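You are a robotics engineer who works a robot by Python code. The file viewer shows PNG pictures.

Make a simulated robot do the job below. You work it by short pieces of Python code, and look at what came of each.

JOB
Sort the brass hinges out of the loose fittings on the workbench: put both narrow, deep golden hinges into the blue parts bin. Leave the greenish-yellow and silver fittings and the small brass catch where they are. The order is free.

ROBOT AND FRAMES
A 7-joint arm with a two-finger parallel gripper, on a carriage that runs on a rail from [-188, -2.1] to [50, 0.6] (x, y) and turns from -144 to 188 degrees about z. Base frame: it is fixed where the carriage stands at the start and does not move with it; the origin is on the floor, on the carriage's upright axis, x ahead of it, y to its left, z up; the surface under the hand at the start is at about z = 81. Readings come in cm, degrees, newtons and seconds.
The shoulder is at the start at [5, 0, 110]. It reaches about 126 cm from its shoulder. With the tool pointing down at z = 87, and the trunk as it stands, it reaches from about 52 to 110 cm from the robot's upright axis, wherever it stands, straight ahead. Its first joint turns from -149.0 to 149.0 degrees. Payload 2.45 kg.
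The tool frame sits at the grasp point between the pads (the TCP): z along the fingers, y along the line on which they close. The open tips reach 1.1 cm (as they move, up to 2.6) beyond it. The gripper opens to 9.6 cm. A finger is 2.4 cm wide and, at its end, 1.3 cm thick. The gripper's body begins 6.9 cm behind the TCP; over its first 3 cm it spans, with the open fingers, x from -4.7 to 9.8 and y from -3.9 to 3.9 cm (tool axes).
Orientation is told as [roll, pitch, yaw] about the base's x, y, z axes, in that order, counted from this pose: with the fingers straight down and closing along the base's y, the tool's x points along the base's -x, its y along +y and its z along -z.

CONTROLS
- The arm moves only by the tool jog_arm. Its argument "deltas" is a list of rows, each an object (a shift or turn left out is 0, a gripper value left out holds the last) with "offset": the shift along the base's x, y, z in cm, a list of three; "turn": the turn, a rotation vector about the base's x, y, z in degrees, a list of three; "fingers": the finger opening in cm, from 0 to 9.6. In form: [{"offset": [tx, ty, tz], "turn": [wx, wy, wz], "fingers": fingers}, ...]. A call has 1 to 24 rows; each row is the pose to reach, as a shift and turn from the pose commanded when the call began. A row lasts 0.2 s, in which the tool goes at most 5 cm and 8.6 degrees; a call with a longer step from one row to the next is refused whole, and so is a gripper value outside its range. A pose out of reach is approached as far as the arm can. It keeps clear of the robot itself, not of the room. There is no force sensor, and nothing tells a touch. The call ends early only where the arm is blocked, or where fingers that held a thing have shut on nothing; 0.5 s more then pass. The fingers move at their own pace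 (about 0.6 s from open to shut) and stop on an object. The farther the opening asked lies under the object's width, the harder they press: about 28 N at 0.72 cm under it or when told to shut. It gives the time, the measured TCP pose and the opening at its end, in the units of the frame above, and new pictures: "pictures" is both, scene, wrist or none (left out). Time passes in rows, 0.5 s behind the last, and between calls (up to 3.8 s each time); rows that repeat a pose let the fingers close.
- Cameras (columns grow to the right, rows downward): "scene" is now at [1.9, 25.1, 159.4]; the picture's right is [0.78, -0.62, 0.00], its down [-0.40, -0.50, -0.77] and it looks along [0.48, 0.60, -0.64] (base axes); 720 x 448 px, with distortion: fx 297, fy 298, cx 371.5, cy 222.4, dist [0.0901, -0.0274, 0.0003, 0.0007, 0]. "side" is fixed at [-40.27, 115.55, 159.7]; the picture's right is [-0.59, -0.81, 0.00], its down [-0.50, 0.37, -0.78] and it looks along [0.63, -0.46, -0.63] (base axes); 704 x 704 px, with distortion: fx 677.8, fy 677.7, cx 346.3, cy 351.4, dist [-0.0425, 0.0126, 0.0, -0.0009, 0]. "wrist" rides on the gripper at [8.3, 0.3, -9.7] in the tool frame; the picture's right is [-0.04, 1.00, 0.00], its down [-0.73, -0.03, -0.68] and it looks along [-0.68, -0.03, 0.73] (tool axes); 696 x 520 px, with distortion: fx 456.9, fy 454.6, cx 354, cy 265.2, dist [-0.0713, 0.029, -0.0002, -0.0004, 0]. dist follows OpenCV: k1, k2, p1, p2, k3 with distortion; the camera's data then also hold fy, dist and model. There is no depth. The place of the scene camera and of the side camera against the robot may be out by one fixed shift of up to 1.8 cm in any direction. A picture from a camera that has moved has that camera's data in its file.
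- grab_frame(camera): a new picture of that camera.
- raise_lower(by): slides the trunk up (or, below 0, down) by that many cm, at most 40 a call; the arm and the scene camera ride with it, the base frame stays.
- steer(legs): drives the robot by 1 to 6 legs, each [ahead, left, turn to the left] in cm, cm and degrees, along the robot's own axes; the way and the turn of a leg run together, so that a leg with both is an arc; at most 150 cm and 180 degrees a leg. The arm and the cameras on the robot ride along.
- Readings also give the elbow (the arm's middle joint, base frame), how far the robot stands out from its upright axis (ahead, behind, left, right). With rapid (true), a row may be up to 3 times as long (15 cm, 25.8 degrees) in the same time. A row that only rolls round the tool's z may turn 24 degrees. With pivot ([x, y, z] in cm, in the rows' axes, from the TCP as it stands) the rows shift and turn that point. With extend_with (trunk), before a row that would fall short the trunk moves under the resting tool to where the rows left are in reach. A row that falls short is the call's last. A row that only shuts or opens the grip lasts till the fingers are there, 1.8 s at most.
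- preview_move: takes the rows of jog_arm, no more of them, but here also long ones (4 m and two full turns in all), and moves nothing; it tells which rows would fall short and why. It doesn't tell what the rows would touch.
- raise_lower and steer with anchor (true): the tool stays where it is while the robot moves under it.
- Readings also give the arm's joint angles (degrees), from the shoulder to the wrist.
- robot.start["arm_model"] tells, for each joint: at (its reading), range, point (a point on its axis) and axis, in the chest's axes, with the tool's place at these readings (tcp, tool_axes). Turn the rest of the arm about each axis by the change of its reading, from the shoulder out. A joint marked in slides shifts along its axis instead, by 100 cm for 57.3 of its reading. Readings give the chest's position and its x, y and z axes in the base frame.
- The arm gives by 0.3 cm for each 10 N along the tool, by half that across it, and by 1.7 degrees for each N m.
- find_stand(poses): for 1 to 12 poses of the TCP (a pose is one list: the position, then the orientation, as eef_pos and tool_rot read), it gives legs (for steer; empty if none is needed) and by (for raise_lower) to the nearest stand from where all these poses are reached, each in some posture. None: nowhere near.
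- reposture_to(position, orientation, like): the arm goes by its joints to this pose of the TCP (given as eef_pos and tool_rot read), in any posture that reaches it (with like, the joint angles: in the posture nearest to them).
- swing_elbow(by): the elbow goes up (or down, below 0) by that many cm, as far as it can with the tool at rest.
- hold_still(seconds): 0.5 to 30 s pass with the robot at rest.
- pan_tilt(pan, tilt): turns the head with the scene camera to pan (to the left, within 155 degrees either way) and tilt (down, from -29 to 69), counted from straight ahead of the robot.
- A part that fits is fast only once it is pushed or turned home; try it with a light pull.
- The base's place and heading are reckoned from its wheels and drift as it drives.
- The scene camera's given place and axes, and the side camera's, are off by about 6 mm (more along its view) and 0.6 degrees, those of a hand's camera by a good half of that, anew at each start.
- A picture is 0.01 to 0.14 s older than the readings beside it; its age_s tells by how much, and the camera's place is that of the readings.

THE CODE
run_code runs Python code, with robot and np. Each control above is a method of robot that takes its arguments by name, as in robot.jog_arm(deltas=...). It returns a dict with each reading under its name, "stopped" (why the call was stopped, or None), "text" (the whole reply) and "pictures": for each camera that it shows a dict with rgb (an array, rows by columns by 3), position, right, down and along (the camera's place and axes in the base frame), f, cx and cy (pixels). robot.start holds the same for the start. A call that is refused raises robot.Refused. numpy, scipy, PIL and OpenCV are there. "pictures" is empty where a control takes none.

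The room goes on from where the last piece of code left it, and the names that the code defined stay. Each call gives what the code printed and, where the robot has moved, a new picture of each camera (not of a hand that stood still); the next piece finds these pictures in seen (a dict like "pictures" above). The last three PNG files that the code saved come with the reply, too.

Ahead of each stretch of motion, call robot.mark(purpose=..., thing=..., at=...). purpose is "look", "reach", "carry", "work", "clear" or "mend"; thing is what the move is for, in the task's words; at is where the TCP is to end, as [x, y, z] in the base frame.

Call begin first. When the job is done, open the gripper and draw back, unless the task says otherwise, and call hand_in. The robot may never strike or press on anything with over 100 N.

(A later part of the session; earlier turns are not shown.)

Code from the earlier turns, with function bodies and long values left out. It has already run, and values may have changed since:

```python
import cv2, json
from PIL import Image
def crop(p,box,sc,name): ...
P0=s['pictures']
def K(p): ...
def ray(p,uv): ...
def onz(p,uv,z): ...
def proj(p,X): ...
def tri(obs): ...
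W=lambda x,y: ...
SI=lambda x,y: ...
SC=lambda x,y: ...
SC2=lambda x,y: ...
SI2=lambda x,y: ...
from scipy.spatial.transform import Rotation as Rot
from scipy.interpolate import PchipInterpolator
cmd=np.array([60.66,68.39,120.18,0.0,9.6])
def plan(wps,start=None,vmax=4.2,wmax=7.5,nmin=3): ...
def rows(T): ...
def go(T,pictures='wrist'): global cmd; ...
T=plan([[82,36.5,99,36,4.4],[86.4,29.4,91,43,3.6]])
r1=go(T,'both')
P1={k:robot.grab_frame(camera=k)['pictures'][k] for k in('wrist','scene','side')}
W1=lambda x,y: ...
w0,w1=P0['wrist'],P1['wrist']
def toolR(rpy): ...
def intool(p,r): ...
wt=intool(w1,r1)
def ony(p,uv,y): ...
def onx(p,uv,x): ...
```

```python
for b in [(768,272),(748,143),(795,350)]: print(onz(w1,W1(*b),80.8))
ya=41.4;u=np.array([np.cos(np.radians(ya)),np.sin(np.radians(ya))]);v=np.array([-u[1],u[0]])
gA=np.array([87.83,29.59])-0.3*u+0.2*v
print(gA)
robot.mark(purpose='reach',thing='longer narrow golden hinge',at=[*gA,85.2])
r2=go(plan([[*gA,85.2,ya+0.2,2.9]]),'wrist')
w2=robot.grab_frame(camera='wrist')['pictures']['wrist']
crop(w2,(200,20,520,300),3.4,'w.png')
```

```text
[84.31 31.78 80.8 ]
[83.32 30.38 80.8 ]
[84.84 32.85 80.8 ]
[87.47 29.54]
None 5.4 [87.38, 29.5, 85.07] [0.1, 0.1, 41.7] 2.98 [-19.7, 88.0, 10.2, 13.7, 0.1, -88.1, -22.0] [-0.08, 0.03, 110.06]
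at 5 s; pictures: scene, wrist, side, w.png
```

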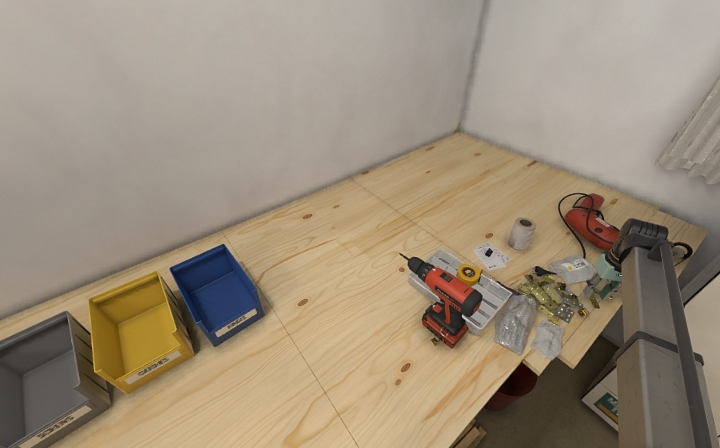

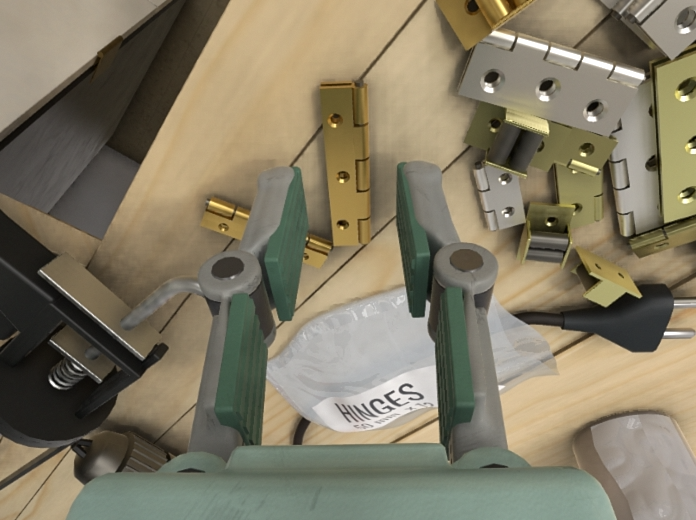

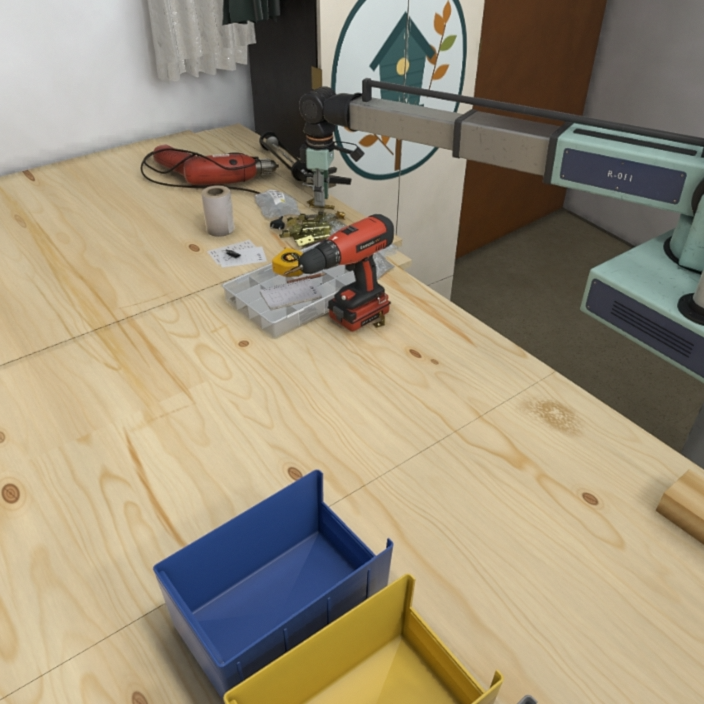

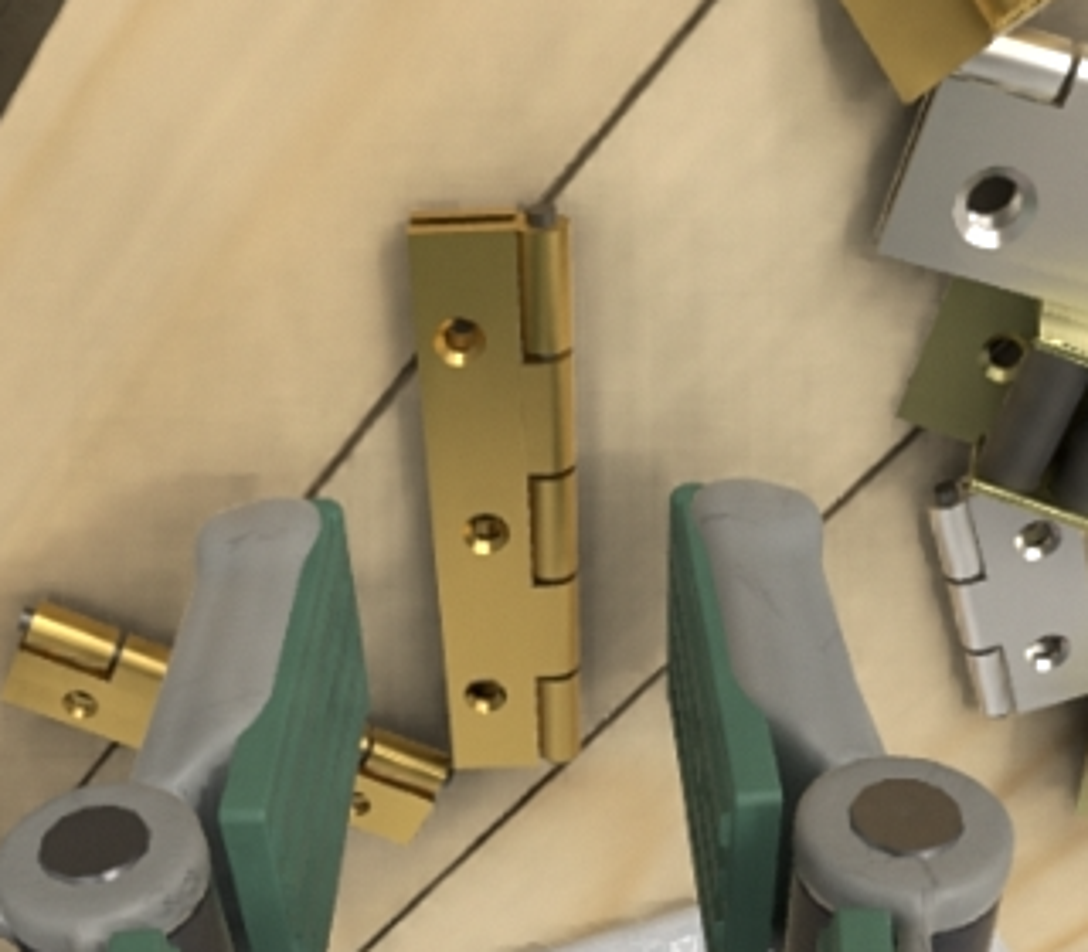

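```python
for k,a,b,c in [('Ah1',(289,643),(436,208),(459,341)),('Ah2',(357,682),(454,364),(486,534)),('Ah3',(420,724),(452,499),(484,696)),('Bh1',(357,801),(135,503),(80,705)),('S1',(314,530),(826,112),(993,207)),('s1',(447,581),(874,376),(1036,540)),('s2',(503,601),(887,471),(1046,652))]:
    print(k,tri([(w1,W1(*b)),(w2,W1(*c))]),tri([(w0,W(*a)),(w1,W1(*b)),(w2,W1(*c))]))
for k,b,c in [('Anl',(400,122),(409,231)),('Afl',(428,561),(454,767)),('B2e',(391,628),(405,843)),('B1e',(76,494),(2,699)),('plate',(768,272),(898,414))]:
    print(k,tri([(w1,W1(*b)),(w2,W1(*c))]))
# scale comparison
for z in (80.4,80.6,80.8,81,81.2):
    f=lambda w,a,b:np.linalg.norm(onz(w,W1(*a),z)-onz(w,W1(*b),z))
    print(z,np.array([f(w1,(400,122),(428,561)),f(w2,(409,231),(454,767)),f(w1,(135,503),(887,471)),f(w2,(80,705),(1046,652))]))
C=np.array([onz(w2,W1(*b),80.8) for b in [(409,231),(571,226),(454,767),(580,760)]]);print(C,C.mean(0))
print((C[:,:2]-np.array(r2['eef_pos'][:2]))@np.array([u,v]).T)
# thickness of near end
top=onz(w2,W1(409,233),80.8)
for z in (80.3,80.4,80.5): print(z,(proj(w2,[top[0],top[1],z])[0]+.5-[200,20])*3.4)
wt=intool(w2,r2)
for k,b,x in [('L near',(340,504),1.1),('L far',(369,703),-1.1),('R near',(670,490),1.1),('R far',(667,690),-1.1)]:
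    print(k,onx(wt,W1(*b),x))
```

```text
Ah1 (array([86.86, 28.06, 79.85]), [0.11, 0.11]) (array([86.56, 27.89, 80.52]), [0.12, 0.11, 0.13])
Ah2 (array([88.34, 29.58, 80.14]), [0.1, 0.1]) (array([88.06, 29.4 , 80.62]), [0.13, 0.11, 0.13])
Ah3 (array([89.91, 30.81, 80.46]), [0.1, 0.1]) (array([89.73, 30.71, 80.67]), [0.12, 0.1, 0.14])
Bh1 (array([92.61, 27.13, 81.  ]), [0.11, 0.11]) (array([92.78, 27.19, 80.64]), [0.13, 0.11, 0.15])
S1 (array([82.59, 31.32, 79.41]), [0.0, 0.0]) (array([82.42, 30.75, 80.77]), [0.06, 0.09, 0.08])
s1 (array([84.62, 34.4 , 79.91]), [0.04, 0.04]) (array([84.41, 33.9 , 80.72]), [0.07, 0.09, 0.09])
s2 (array([85.5 , 35.67, 80.01]), [0.04, 0.04]) (array([85.28, 35.23, 80.63]), [0.1, 0.08, 0.09])
Anl (array([86.27, 27.  , 79.84]), [0.11, 0.11])
Afl (array([90.98, 31.19, 80.48]), [0.1, 0.1])
B2e (array([92.28, 31.46, 80.58]), [0.13, 0.13])
B1e (array([92.76, 26.35, 81.4 ]), [0.11, 0.11])
plate (array([84.69, 32.36, 79.3 ]), [0.06, 0.06])
80.4 [ 6.53  6.6  11.12 11.25]
80.6 [ 6.46  6.51 11.01 11.1 ]
80.8 [ 6.4   6.41 10.9  10.94]
81 [ 6.33  6.32 10.79 10.78]
81.2 [ 6.27  6.23 10.68 10.63]
[[86.01 26.73 80.8 ]
 [85.04 27.85 80.8 ]
 [90.83 30.96 80.8 ]
 [89.81 32.04 80.8 ]] [87.92 29.4  80.8 ]
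[[-2.86 -1.17]
 [-2.85  0.31]
 [ 3.55 -1.18]
 [ 3.5   0.3 ]]
80.3 [411.93 212.75]
80.4 [411.35 216.72]
80.5 [410.77 220.72]
L near [ 1.1  -1.84  2.46]
L far [-1.1  -1.81  2.37]
R near [1.1  1.12 2.49]
R far [-1.1   1.13  2.42]
at 5 s; pictures: none, as the robot has not moved
```

```python
gA2=gA-0.06*v+0.1*u
robot.mark(purpose='reach',thing='longer narrow golden hinge',at=[*gA2,83.2])
T=plan([[*gA2,83.2,41.4,2.9]])
T=np.vstack([T,[*gA2,83.2,41.4,0]])
r3=go(T,'wrist')
w3=robot.grab_frame(camera='wrist')['pictures']['wrist']
crop(w3,(200,20,520,300),3.4,'w.png')
```

```text
None 6.9 [87.46, 29.55, 83.61] [0.0, -0.1, 41.1] 1.46 [-19.7, 86.9, 10.2, 13.7, 0.0, -86.8, -21.5] [-0.05, 0.08, 109.96]
at 7 s; pictures: scene, wrist, side, w.png
```

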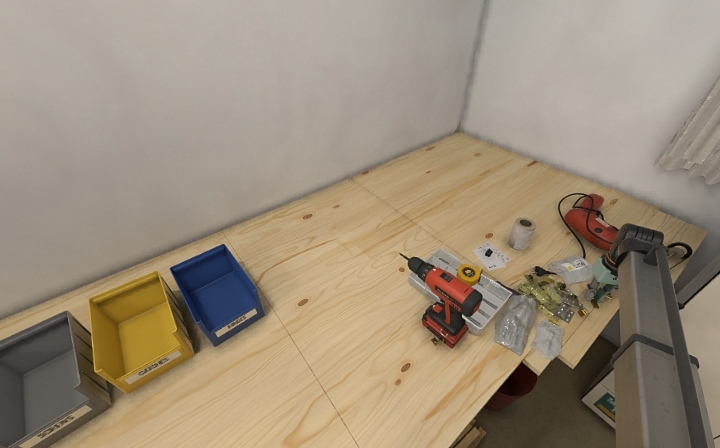

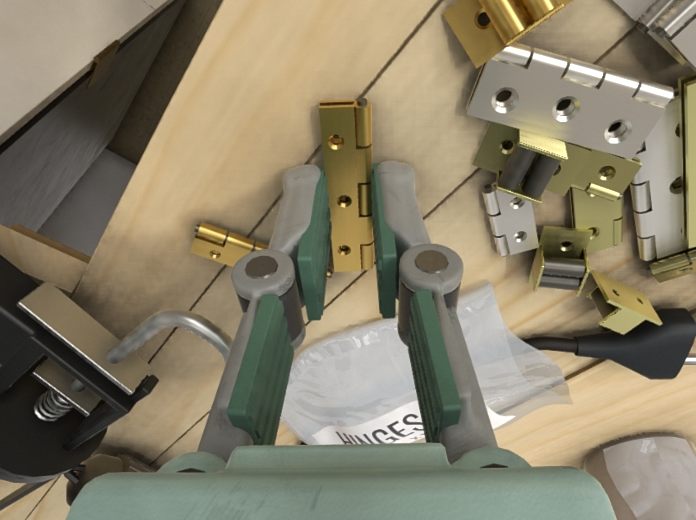

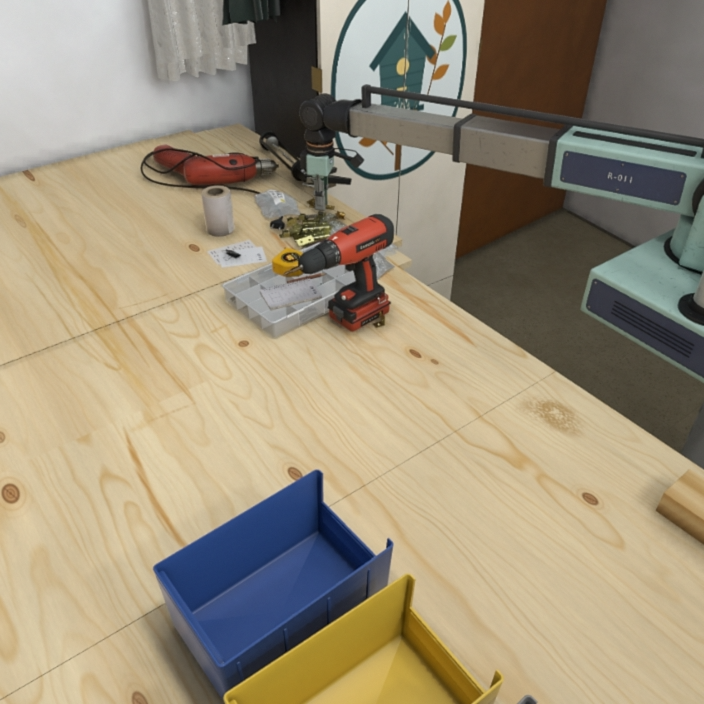

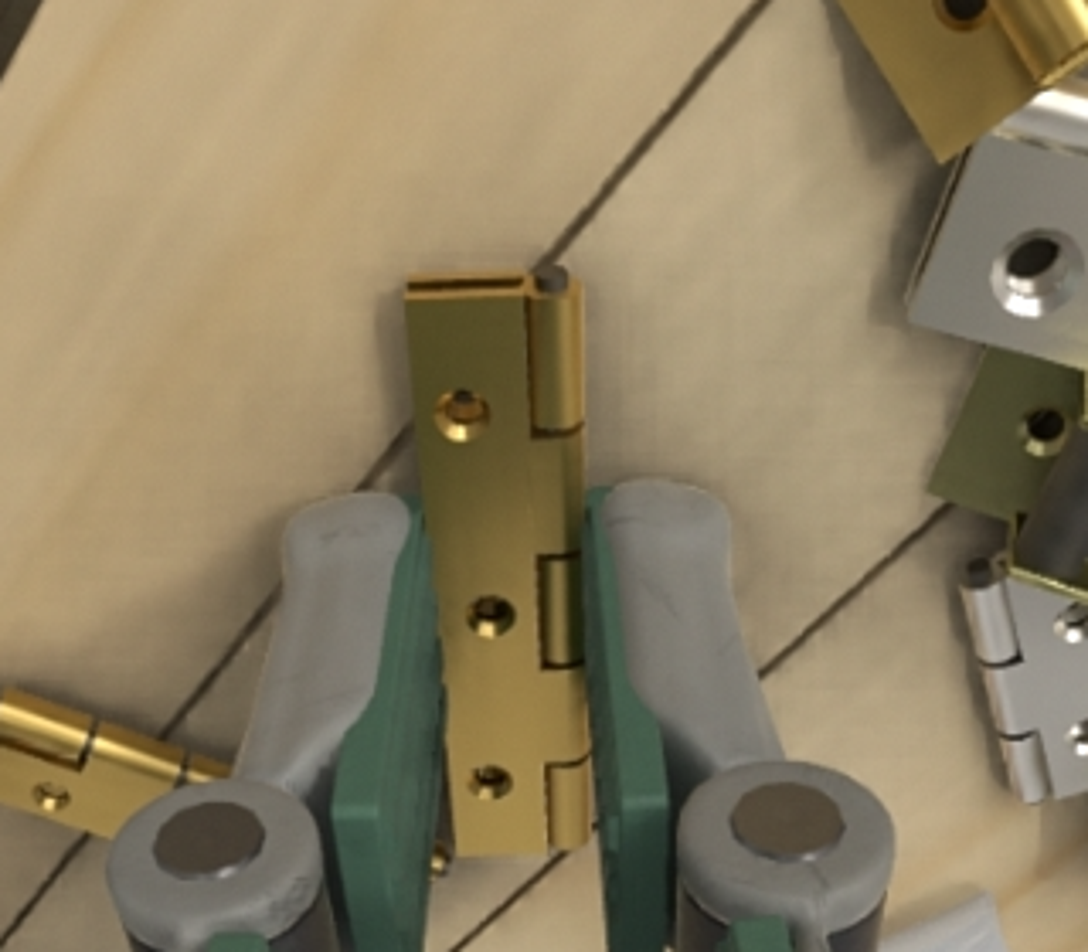

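```python
robot.mark(purpose='carry',thing='longer narrow golden hinge',at=[0,96,100])
T=plan([[*gA2,88,41.4,0],[86.3,33.5,98,44,0],[79,44,105,52,0]])
r4=go(T,'wrist')
T2=plan([[55,71,108,68,0],[22,90,105,85,0],[0,96,100,92,0]],vmax=4.7)
print(len(T2),robot.preview_move(deltas=rows(T2))['text'])
if r4['stopped'] is None and r4['width']>1.1 and len(T2)<=24:
    r5=go(T2,'wrist')
    w5=robot.grab_frame(camera='wrist')['pictures']['wrist']
```

```text
stopped in row 4: the held thing left the tool; the commanded pose is now the measured one 8.2 [87.2, 30.06, 92.06] [0.0, -0.1, 41.9] 0.0 [-20.1, 92.4, 10.2, 13.6, 0.0, -92.3, -21.8] [0.05, -0.04, 110.09]
24 every row is in reach
at 8 s; pictures: scene, wrist, side
```

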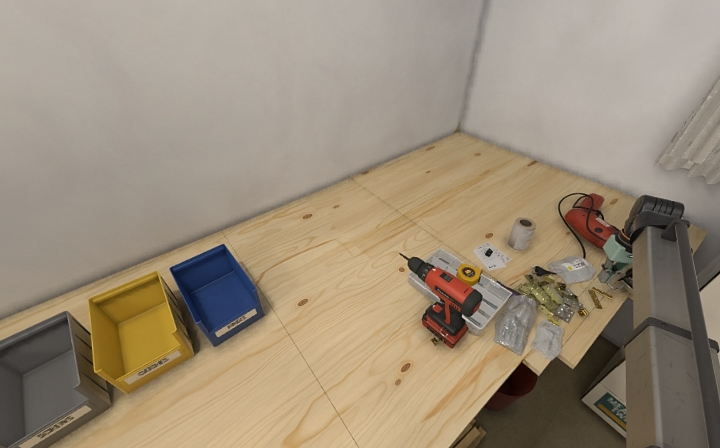

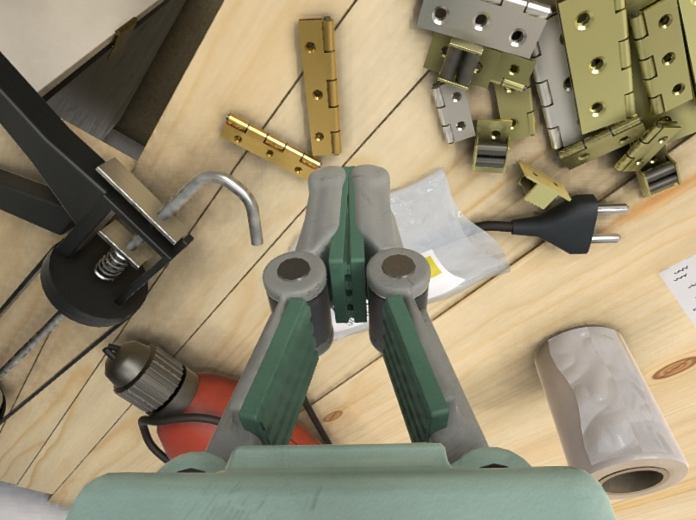

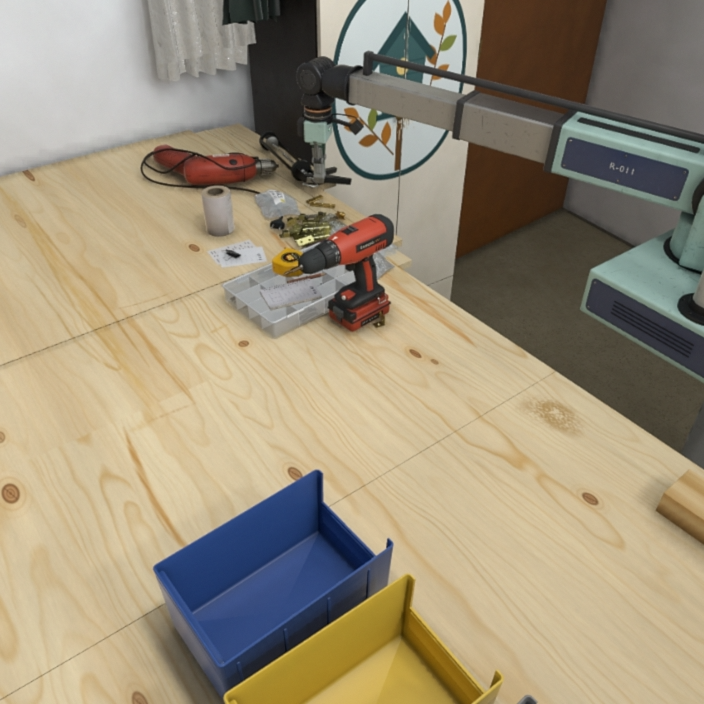

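```python
cmd=np.array([*r4['eef_pos'],r4['tool_rot'][2],0])
w4=robot.grab_frame(camera='wrist')['pictures']['wrist']
sc4=seen['scene'];si4=seen['side']
crop(w4,(200,0,520,280),3.4,'w.png')
crop(w3,(270,140,430,280),7,'w3.png')
a=Image.fromarray(w0['rgb']).crop((110,170,220,290)).resize((550,600),Image.BICUBIC);b=Image.fromarray(w0['rgb']).crop((490,170,600,290)).resize((550,600),Image.BICUBIC)
c=Image.fromarray(w4['rgb']).crop((295,150,405,270)).resize((550,600),Image.BICUBIC);d=Image.fromarray(sc4['rgb']).crop((590,245,645,305)).resize((550,600),Image.BICUBIC)
im=Image.new('RGB',(1100,1200));im.paste(a,(0,0));im.paste(b,(550,0));im.paste(c,(0,600));im.paste(d,(550,600));im.save('f.png')
print(r4['text'])
```

```text
time: 8.2
eef_pos: [87.2, 30.06, 92.06]
tool_rot: [0.0, -0.1, 41.9]
width: 0.0
joint angles: [-20.1, 92.4, 10.2, 13.6, 0.0, -92.3, -21.8]
elbow: [77.82, 26.63, 113.18]
joints allow a turn about the tool's z of: [190.0, -150.0]
trunk travel left (down, up): [-60.5, 10.5]
robot x, y, heading: [0.21, -0.02, 0.2]
stands out: [91.9, 209.1, 34.9, 21.8]
chest position: [0.05, -0.04, 110.09]
chest axes: [[1.0, 0.0, 0.0], [0.0, 1.0, 0.0], [0.0, 0.0, 1.0]]
head pan, tilt: [51.7, 40.0]
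stopped in row 4: the held thing left the tool; the commanded pose is now the measured one
at 8 s; pictures: w.png, w3.png, f.png
```

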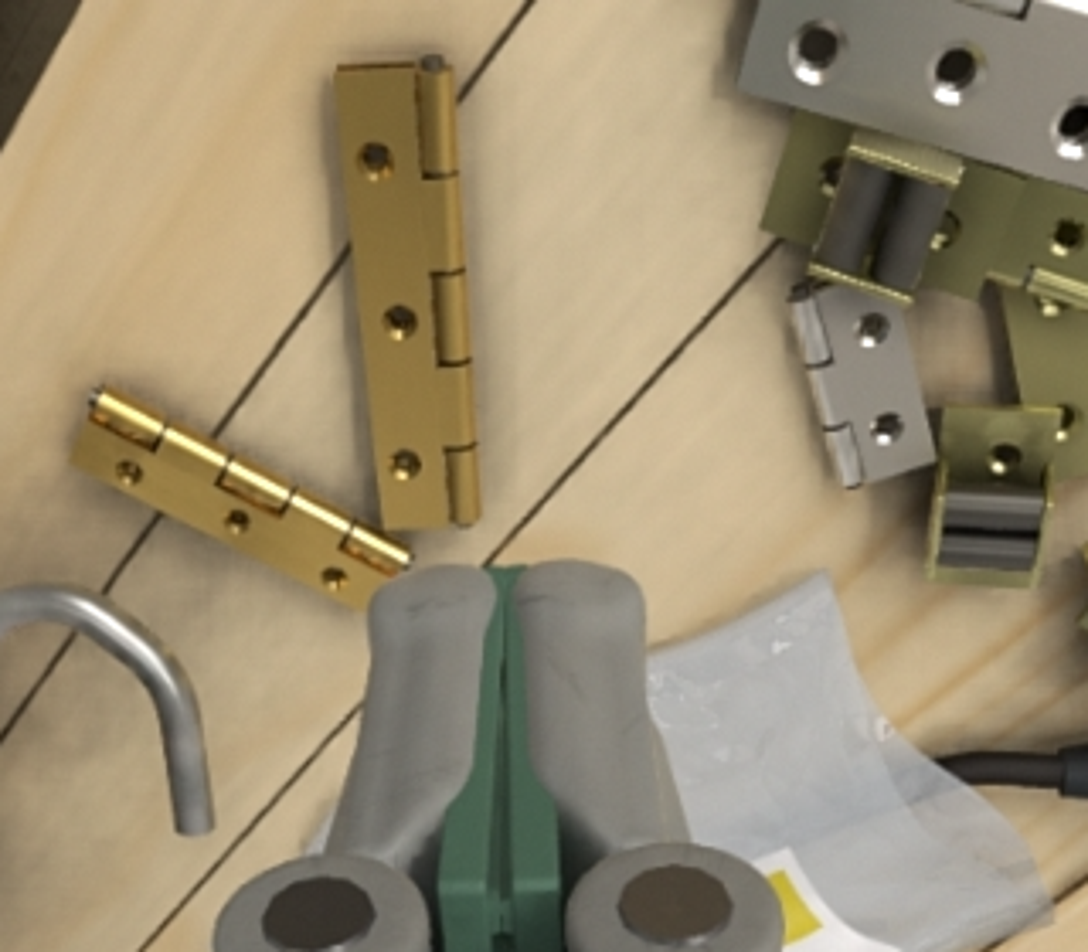

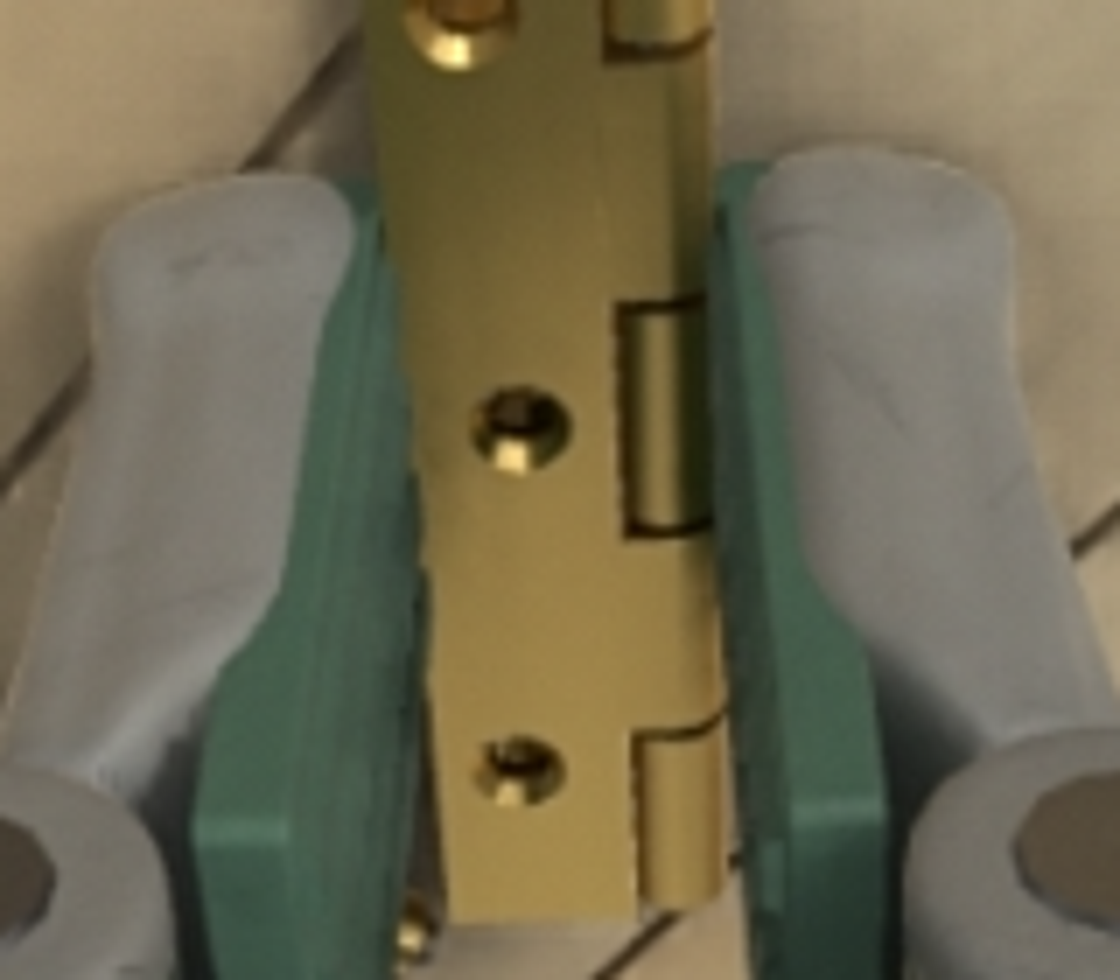

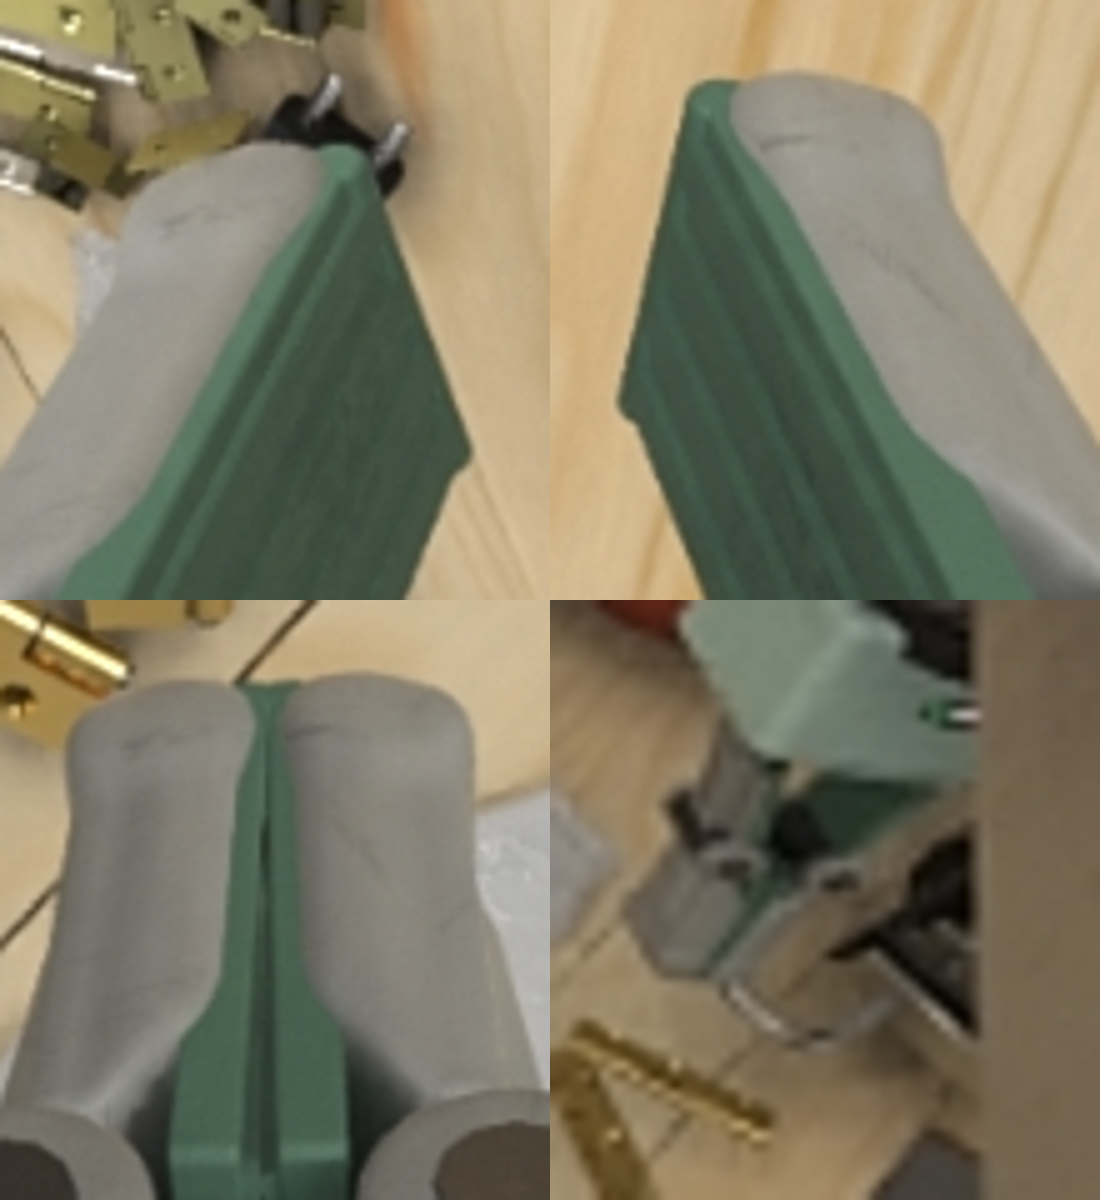

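```python
from scipy.optimize import least_squares
W4=lambda x,y:(200+x/3.4-.5,y/3.4-.5)
views=[w0,w1,w2,w3,w4];reads=[robot.start,r1,r2,r3,r4]
def patch(p,X,h,res=0.04):
    g=np.arange(-h,h+1e-6,res);xx,yy=np.meshgrid(g,g)
    Pw=np.c_[X[0]+xx.ravel(),X[1]+yy.ravel(),np.full(xx.size,X[2])]
    uv=proj(p,Pw).reshape(*xx.shape,2).astype(np.float32)
    return cv2.remap(p['rgb'],uv[...,0],uv[...,1],cv2.INTER_CUBIC)
obs={
'Ah1':{0:W(289,643),1:W1(436,208),2:W1(459,341)},
'Ah2':{0:W(357,682),1:W1(454,364),2:W1(486,534)},
'Ah3':{0:W(420,724),1:W1(452,499),2:W1(484,696)},
'Bh1':{0:W(357,801),1:W1(135,503),2:W1(80,705),3:W1(51,796),4:W4(128,472)},
'Bh3':{0:W(441,779),1:W1(349,594),4:W4(334,579)},
'S1':{0:W(314,530),1:W1(826,112),2:W1(993,207),3:W1(1034,271),4:W4(818,52)},
'S2':{0:W(344,504),1:W1(962,135),4:W4(956,74)},
's1':{0:W(447,581),1:W1(874,376),2:W1(1036,540),4:W4(871,329)},
's2':{0:W(503,601),1:W1(887,471),2:W1(1046,652),4:W4(886,428)},
'plate':{1:W1(767,273),2:W1(897,414),3:W1(927,491),4:W4(761,228)},
'knot':{0:(335.5,210),1:(671,387.5),4:(672,368.5)},
}
# automatic matches
g1=cv2.cvtColor(w1['rgb'],cv2.COLOR_RGB2GRAY)
m=np.zeros_like(g1);m[5:290,440:690]=255
fs=cv2.goodFeaturesToTrack(g1,70,0.03,14,mask=m)[:,0]
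for i,f in enumerate(fs):
    X=onz(w1,f,81.2);o={1:tuple(f)}
    t=patch(w1,X,0.68)
    for j in (0,2,3,4):
        tt=cv2.GaussianBlur(t,(0,0),2.0) if j==0 else t
        S=patch(views[j],X,1.48);c=cv2.matchTemplate(cv2.cvtColor(S,7),cv2.cvtColor(tt,7),cv2.TM_CCOEFF_NORMED)
        _,mx,_,(a,b)=cv2.minMaxLoc(c)
        if mx>(0.82 if j==0 else 0.92) and 0<a<40 and 0<b<40:
            da=(c[b,a-1]-c[b,a+1])/2/(c[b,a-1]-2*mx+c[b,a+1]);db=(c[b-1,a]-c[b+1,a])/2/(c[b-1,a]-2*mx+c[b+1,a])
            o[j]=tuple(proj(views[j],X+[(a+da-20)*.04,(b+db-20)*.04,0])[0])
    if len(o)>=3:obs['f%d'%i]=o
print(len(obs),sum(0 in o for o in obs.values()),sum(3 in o for o in obs.values()))
names=list(obs)
def cam(j,x):
    p=views[j];q=dict(p);R=np.array([p['right'],p['down'],p['along']]).T
    e=x[:6];d=x[6+6*j:12+6*j]
    Rn=Rot.from_rotvec(np.radians(d[3:])).as_matrix()@R@Rot.from_rotvec(np.radians(e[3:])).as_matrix()
    q['position']=p['position']+R@e[:3]+d[:3];q['right'],q['down'],q['along']=Rn.T
    return q
idx=[[i for i,n in enumerate(names) if j in obs[n]] for j in range(5)]
UV=[np.array([obs[names[i]][j] for i in idx[j]]) for j in range(5)]
def res(x):
    X=x[36:].reshape(-1,3);r=[x[:3]/0.25,x[3:6]/0.25]
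    for j in range(5):
        d=x[6+6*j:12+6*j];r+=[d[:3]/0.07,d[3:]/0.12,((proj(cam(j,x),X[idx[j]])-UV[j])/0.4).ravel()]
    return np.concatenate(r)
x0=np.r_[np.zeros(36),np.concatenate([onz(w1,obs[n][1],81) for n in names])]
sol=least_squares(res,x0,loss='soft_l1',max_nfev=60);xs=sol.x
print(xs[:36].reshape(6,6),np.sqrt(np.mean(sol.fun**2)))
for n,X in list(zip(names,xs[36:].reshape(-1,3)))[:11]:print(n,X)
c3=cam(3,xs);print('cam3',c3['position'])
for z in(80.6,80.8,81,81.2,81.4):
    print(z,[onz(c3,W1(*b),z) for b in [(462,415),(491,616),(490,781)]])
F0=lambda x,y:(110+x/5-.5,170+y/5-.5);F1=lambda x,y:(490+(x-550)/5-.5,170+y/5-.5)
wt=intool(cam(0,xs),robot.start)
for z in (0.8,1.0,1.1,1.3):print(z,[onz(wt,b,z) for b in [F0(363,155),F1(688,95),F0(471,455),F1(618,405)]])
```

```text
29 16 10
[[-0.05  0.02  0.02 -0.15 -0.16 -0.03]
 [-0.   -0.01  0.01 -0.03 -0.05  0.15]
 [-0.01 -0.07  0.03 -0.14 -0.08 -0.03]
 [-0.01  0.11 -0.03 -0.    0.02 -0.05]
 [-0.05 -0.03  0.07  0.01  0.04 -0.13]
 [ 0.16  0.03 -0.13  0.09  0.03  0.05]] 1.3502773547481373
Ah1 [86.62 27.79 80.88]
Ah2 [88.12 29.29 80.93]
Ah3 [89.79 30.58 80.94]
Bh1 [92.82 27.11 80.91]
Bh3 [92.06 30.36 81.06]
S1 [82.54 30.62 81.05]
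S2 [81.62 32.02 81.23]
s1 [84.52 33.74 80.98]
s2 [85.39 35.05 80.88]
plate [84.58 31.76 80.57]
knot [87.93 64.65 80.73]
cam3 [81.12 24.27 93.2 ]
80.6 [array([86.67, 27.94, 80.6 ]), array([88.23, 29.48, 80.6 ]), array([89.94, 30.79, 80.6 ])]
80.8 [array([86.58, 27.88, 80.8 ]), array([88.11, 29.4 , 80.8 ]), array([89.8 , 30.69, 80.8 ])]
81 [array([86.49, 27.83, 81.  ]), array([88.  , 29.31, 81.  ]), array([89.66, 30.58, 81.  ])]
81.2 [array([86.4 , 27.77, 81.2 ]), array([87.89, 29.23, 81.2 ]), array([89.52, 30.48, 81.2 ])]
81.4 [array([86.32, 27.71, 81.4 ]), array([87.78, 29.15, 81.4 ]), array([89.38, 30.38, 81.4 ])]
0.8 [array([ 1.3, -4.8,  0.8]), array([1.37, 4.39, 0.8 ]), array([-0.97, -4.79,  0.8 ]), array([-0.87,  4.41,  0.8 ])]
1.0 [array([ 1.16, -4.9 ,  1.  ]), array([1.24, 4.47, 1.  ]), array([-1.15, -4.88,  1.  ]), array([-1.05,  4.49,  1.  ])]
1.1 [array([ 1.1 , -4.94,  1.1 ]), array([1.17, 4.51, 1.1 ]), array([-1.24, -4.93,  1.1 ]), array([-1.13,  4.53,  1.1 ])]
1.3 [array([ 0.96, -5.04,  1.3 ]), array([1.04, 4.59, 1.3 ]), array([-1.42, -5.03,  1.3 ]), array([-1.31,  4.61,  1.3 ])]
at 8 s; pictures: none, as the robot has not moved
```

```python
c4=cam(4,xs)
def rect(p,F,cs,z):
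    C=np.array([onz(p,F(*b),z) for b in cs]);d=(C[2]+C[3]-C[0]-C[1])/2
    print(C[:,:2].tolist().__repr__()[:0],C.mean(0),'yaw',np.degrees(np.arctan2(d[1],d[0])).round(1),'L',np.linalg.norm(d).round(2),'W',np.linalg.norm(C[0]-C[1]).round(2),np.linalg.norm(C[2]-C[3]).round(2));return C
CA3=rect(c3,W1,[(405,298),(585,293),(456,855),(590,848)],81)
CA4=rect(c4,W4,[(334,70),(454,69),(384,529),(482,523)],81)
CB4=rect(c4,W4,[(104,386),(69,459),(415,550),(372,617)],81)
print(gA2, CB4)
```

```text
[87.85 29.43 81.  ] yaw 40.7 L 6.3 W 1.47 1.46
 [88.34 28.91 81.  ] yaw 41.7 L 6.29 W 1.46 1.45
 [92.18 28.68 81.  ] yaw 97.2 L 4.97 W 1.31 1.38
[87.59 29.56] [[91.84 26.13 81.  ]
 [93.14 26.29 81.  ]
 [91.18 31.04 81.  ]
 [92.55 31.24 81.  ]]
at 8 s; pictures: none, as the robot has not moved
```

```python
gA3=gA2+np.array([0.47,-0.52])
robot.mark(purpose='mend',thing='longer narrow golden hinge',at=[*gA3,83.2])
T=plan([[*gA3,86.5,42,2.7],[*gA3,83.2,42,2.7]],vmax=2.4)
T[:,4]=2.7
print(T[:,2])
r5=go(T,'wrist')
g=robot.grab_frame(camera='wrist');w5=g['pictures']['wrist'];print(g['text'])
crop(w5,(200,20,520,300),3.4,'w.png')
```

```text
[91.46 90.26 88.4  86.49 84.85 83.75 83.2 ]
None 9.8 [87.88, 29.08, 83.68] [0.0, -0.2, 41.9] 2.69 [-19.3, 86.9, 10.4, 13.7, 0.0, -86.8, -22.6] [-0.08, 0.02, 110.02]
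taken
at 10 s; pictures: scene, wrist, side, w.png
```

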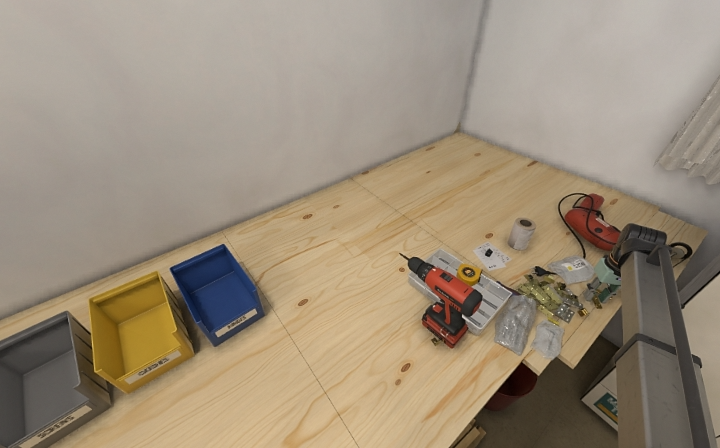

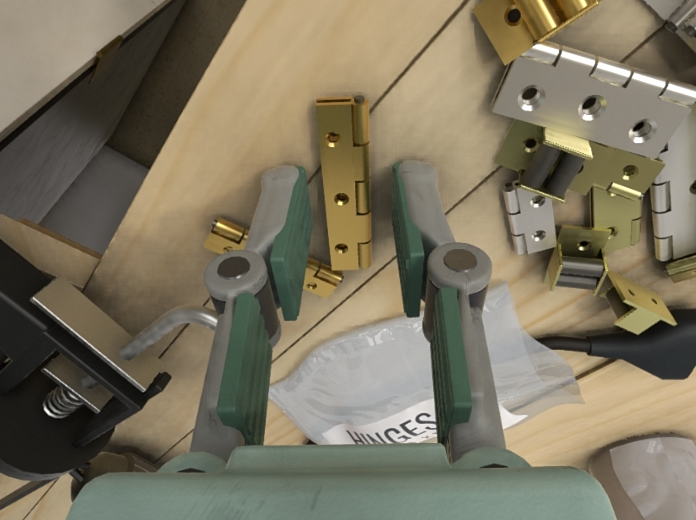

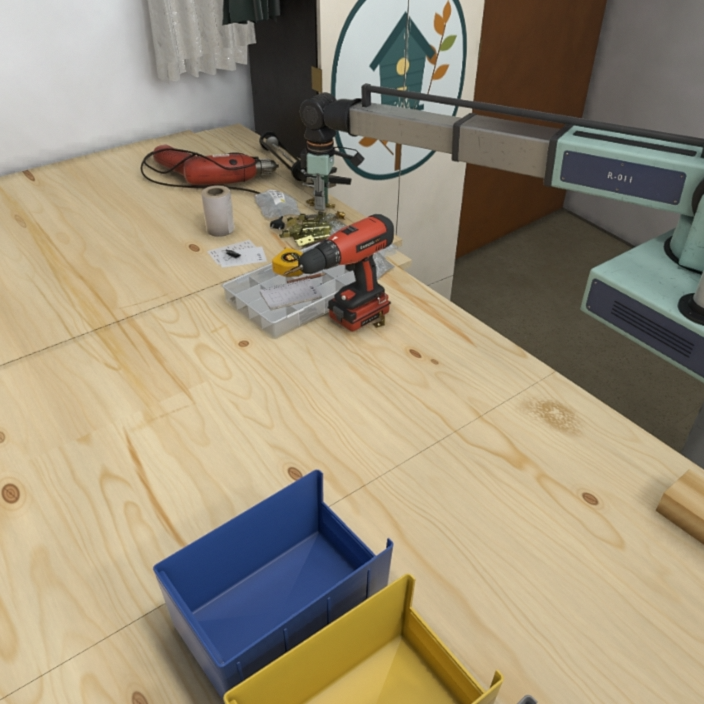

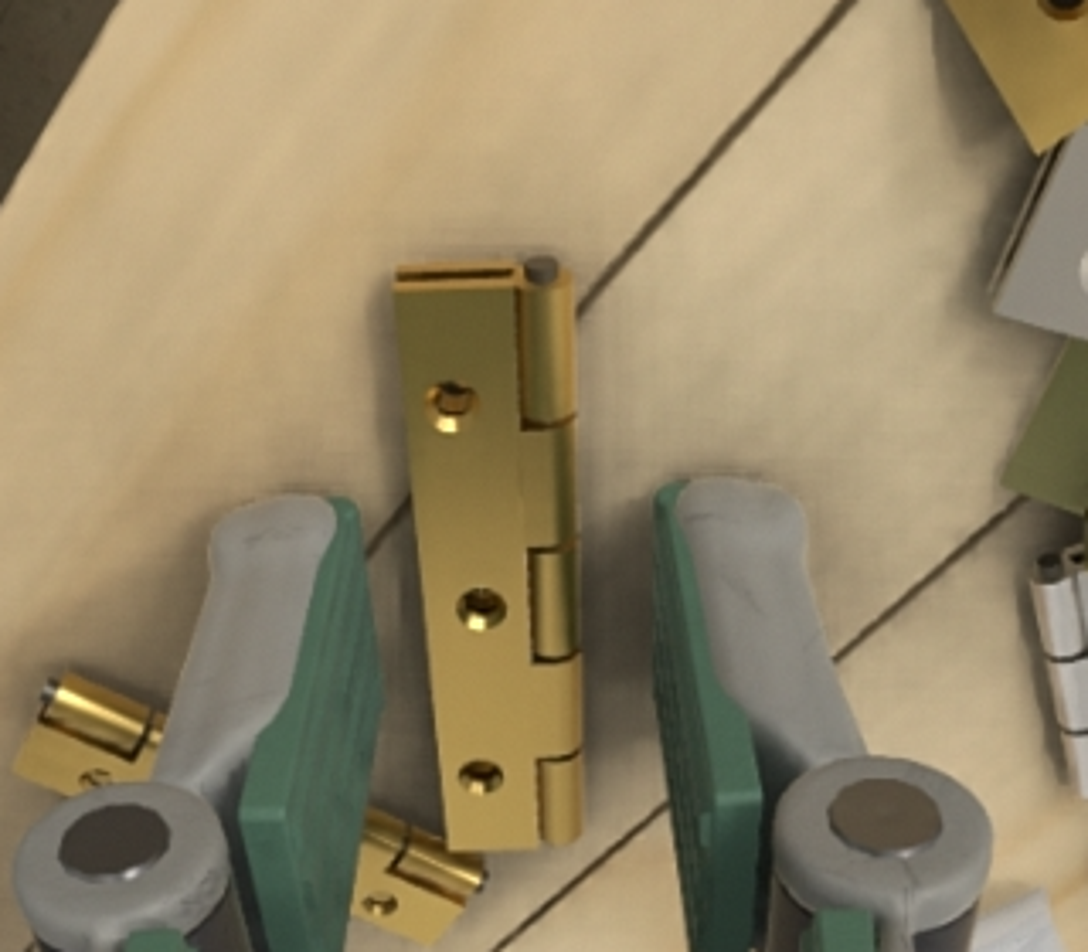

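```python
gA4=gA3-0.05*v
robot.mark(purpose='mend',thing='longer narrow golden hinge',at=[*gA4,83.5])
r6=go(np.array([[*gA4,83.5,42,2.7]]),'wrist')
w6=robot.grab_frame(camera='wrist')['pictures']['wrist']
crop(w6,(200,20,520,300),3.4,'w.png')
def relmove(pa,pb):
    ga=cv2.cvtColor(pa['rgb'],7);gb=cv2.cvtColor(pb['rgb'],7)
    m=np.zeros_like(ga);m[5:380,500:690]=255;m[270:430,5:170]=255;m[90:275,312:380]=255
    f=cv2.goodFeaturesToTrack(ga,150,0.03,8,mask=m);f2,st,_=cv2.calcOpticalFlowPyrLK(ga,gb,f,None)
    X=np.array([onz(pa,q,81) for q in f[:,0]]);R=np.array([pa['right'],pa['down'],pa['along']]).T
    def rs(x):
        q=dict(pa);q['position']=pa['position']+x[:3];q['right'],q['down'],q['along']=(Rot.from_rotvec(np.radians(x[3:])).as_matrix()@R).T
        return (proj(q,X)-f2[:,0])[st[:,0]==1].ravel()
    return least_squares(rs,np.zeros(6),loss='soft_l1',f_scale=0.3).x
print(relmove(w5,w6).round(3).tolist())
```

```text
None 10.3 [87.89, 29.07, 83.68] [0.0, -0.1, 41.9] 2.69 [-19.3, 86.9, 10.4, 13.7, 0.0, -86.9, -22.6] [-0.05, 0.03, 110.0]
[0.017, 0.003, 0.008, -0.02, 0.052, 0.001]
at 10 s; pictures: scene, wrist, side, w.png
```

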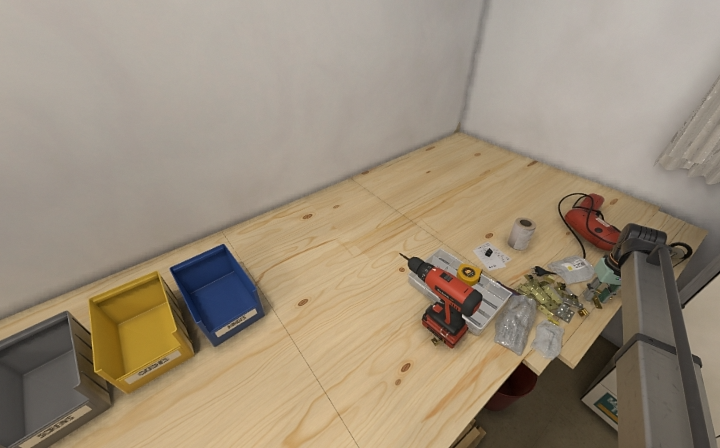

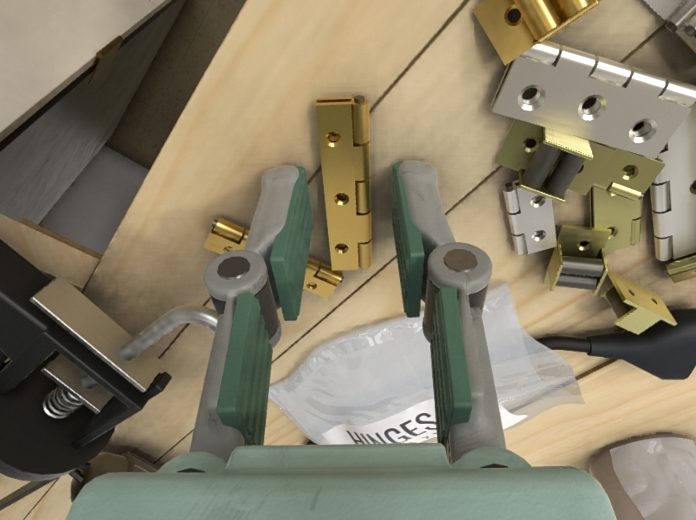

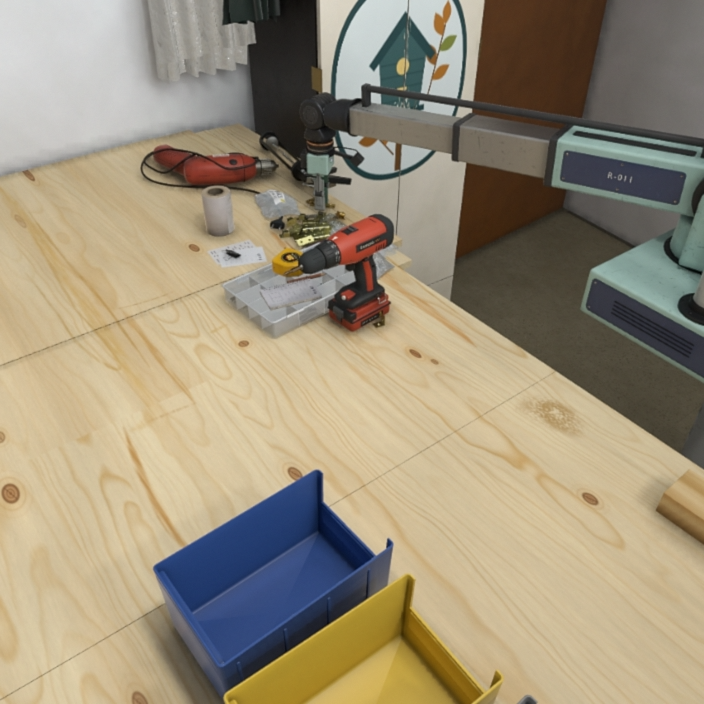

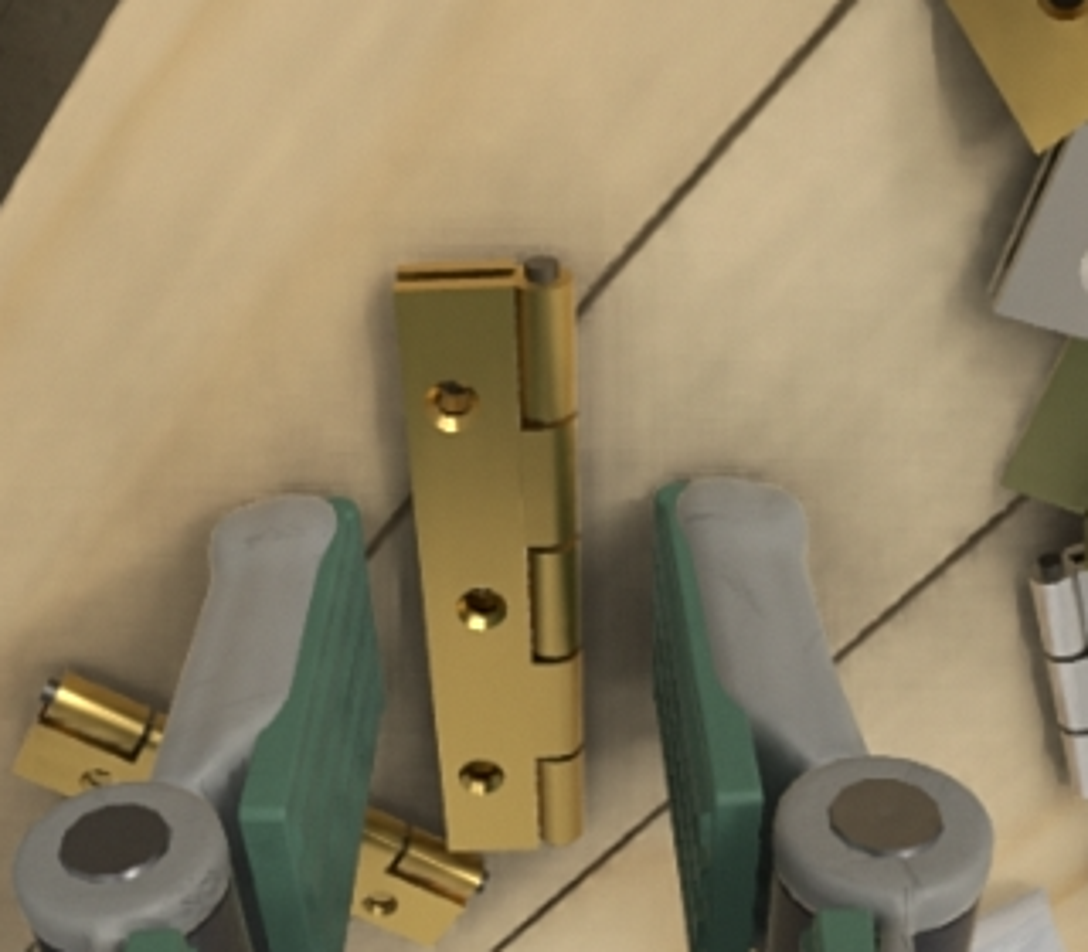

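```python
robot.mark(purpose='mend',thing='longer narrow golden hinge',at=[*gA4,83.5])
r7=go(np.array([[*gA4,83.5,42,1.9],[*gA4,83.5,42,1.15]]),'wrist')
w7=robot.grab_frame(camera='wrist')['pictures']['wrist']
crop(w7,(270,80,430,280),5,'w7.png')
if r7['width']<1.58:
    robot.mark(purpose='carry',thing='longer narrow golden hinge',at=[*gA4,85.2])
    r8=go(np.array([[*gA4,z,42,1.15] for z in (83.7,83.95,84.3,84.75,85.2)]),'wrist')
    w8=robot.grab_frame(camera='wrist')['pictures']['wrist']
    crop(w8,(270,80,430,280),5,'w8.png')
```

```text
None 11.0 [87.87, 29.06, 83.68] [0.0, 0.0, 41.9] 1.43 [-19.3, 86.9, 10.4, 13.7, 0.0, -86.9, -22.6] [-0.04, 0.03, 110.0]
stopped in row 5: the held thing left the tool; the commanded pose is now the measured one 12.4 [87.95, 29.16, 85.26] [0.0, -0.1, 41.9] 0.78 [-19.3, 88.0, 10.4, 13.7, 0.0, -87.9, -22.6] [-0.03, 0.04, 110.0]
at 12 s; pictures: scene, wrist, side, w7.png, w8.png
```

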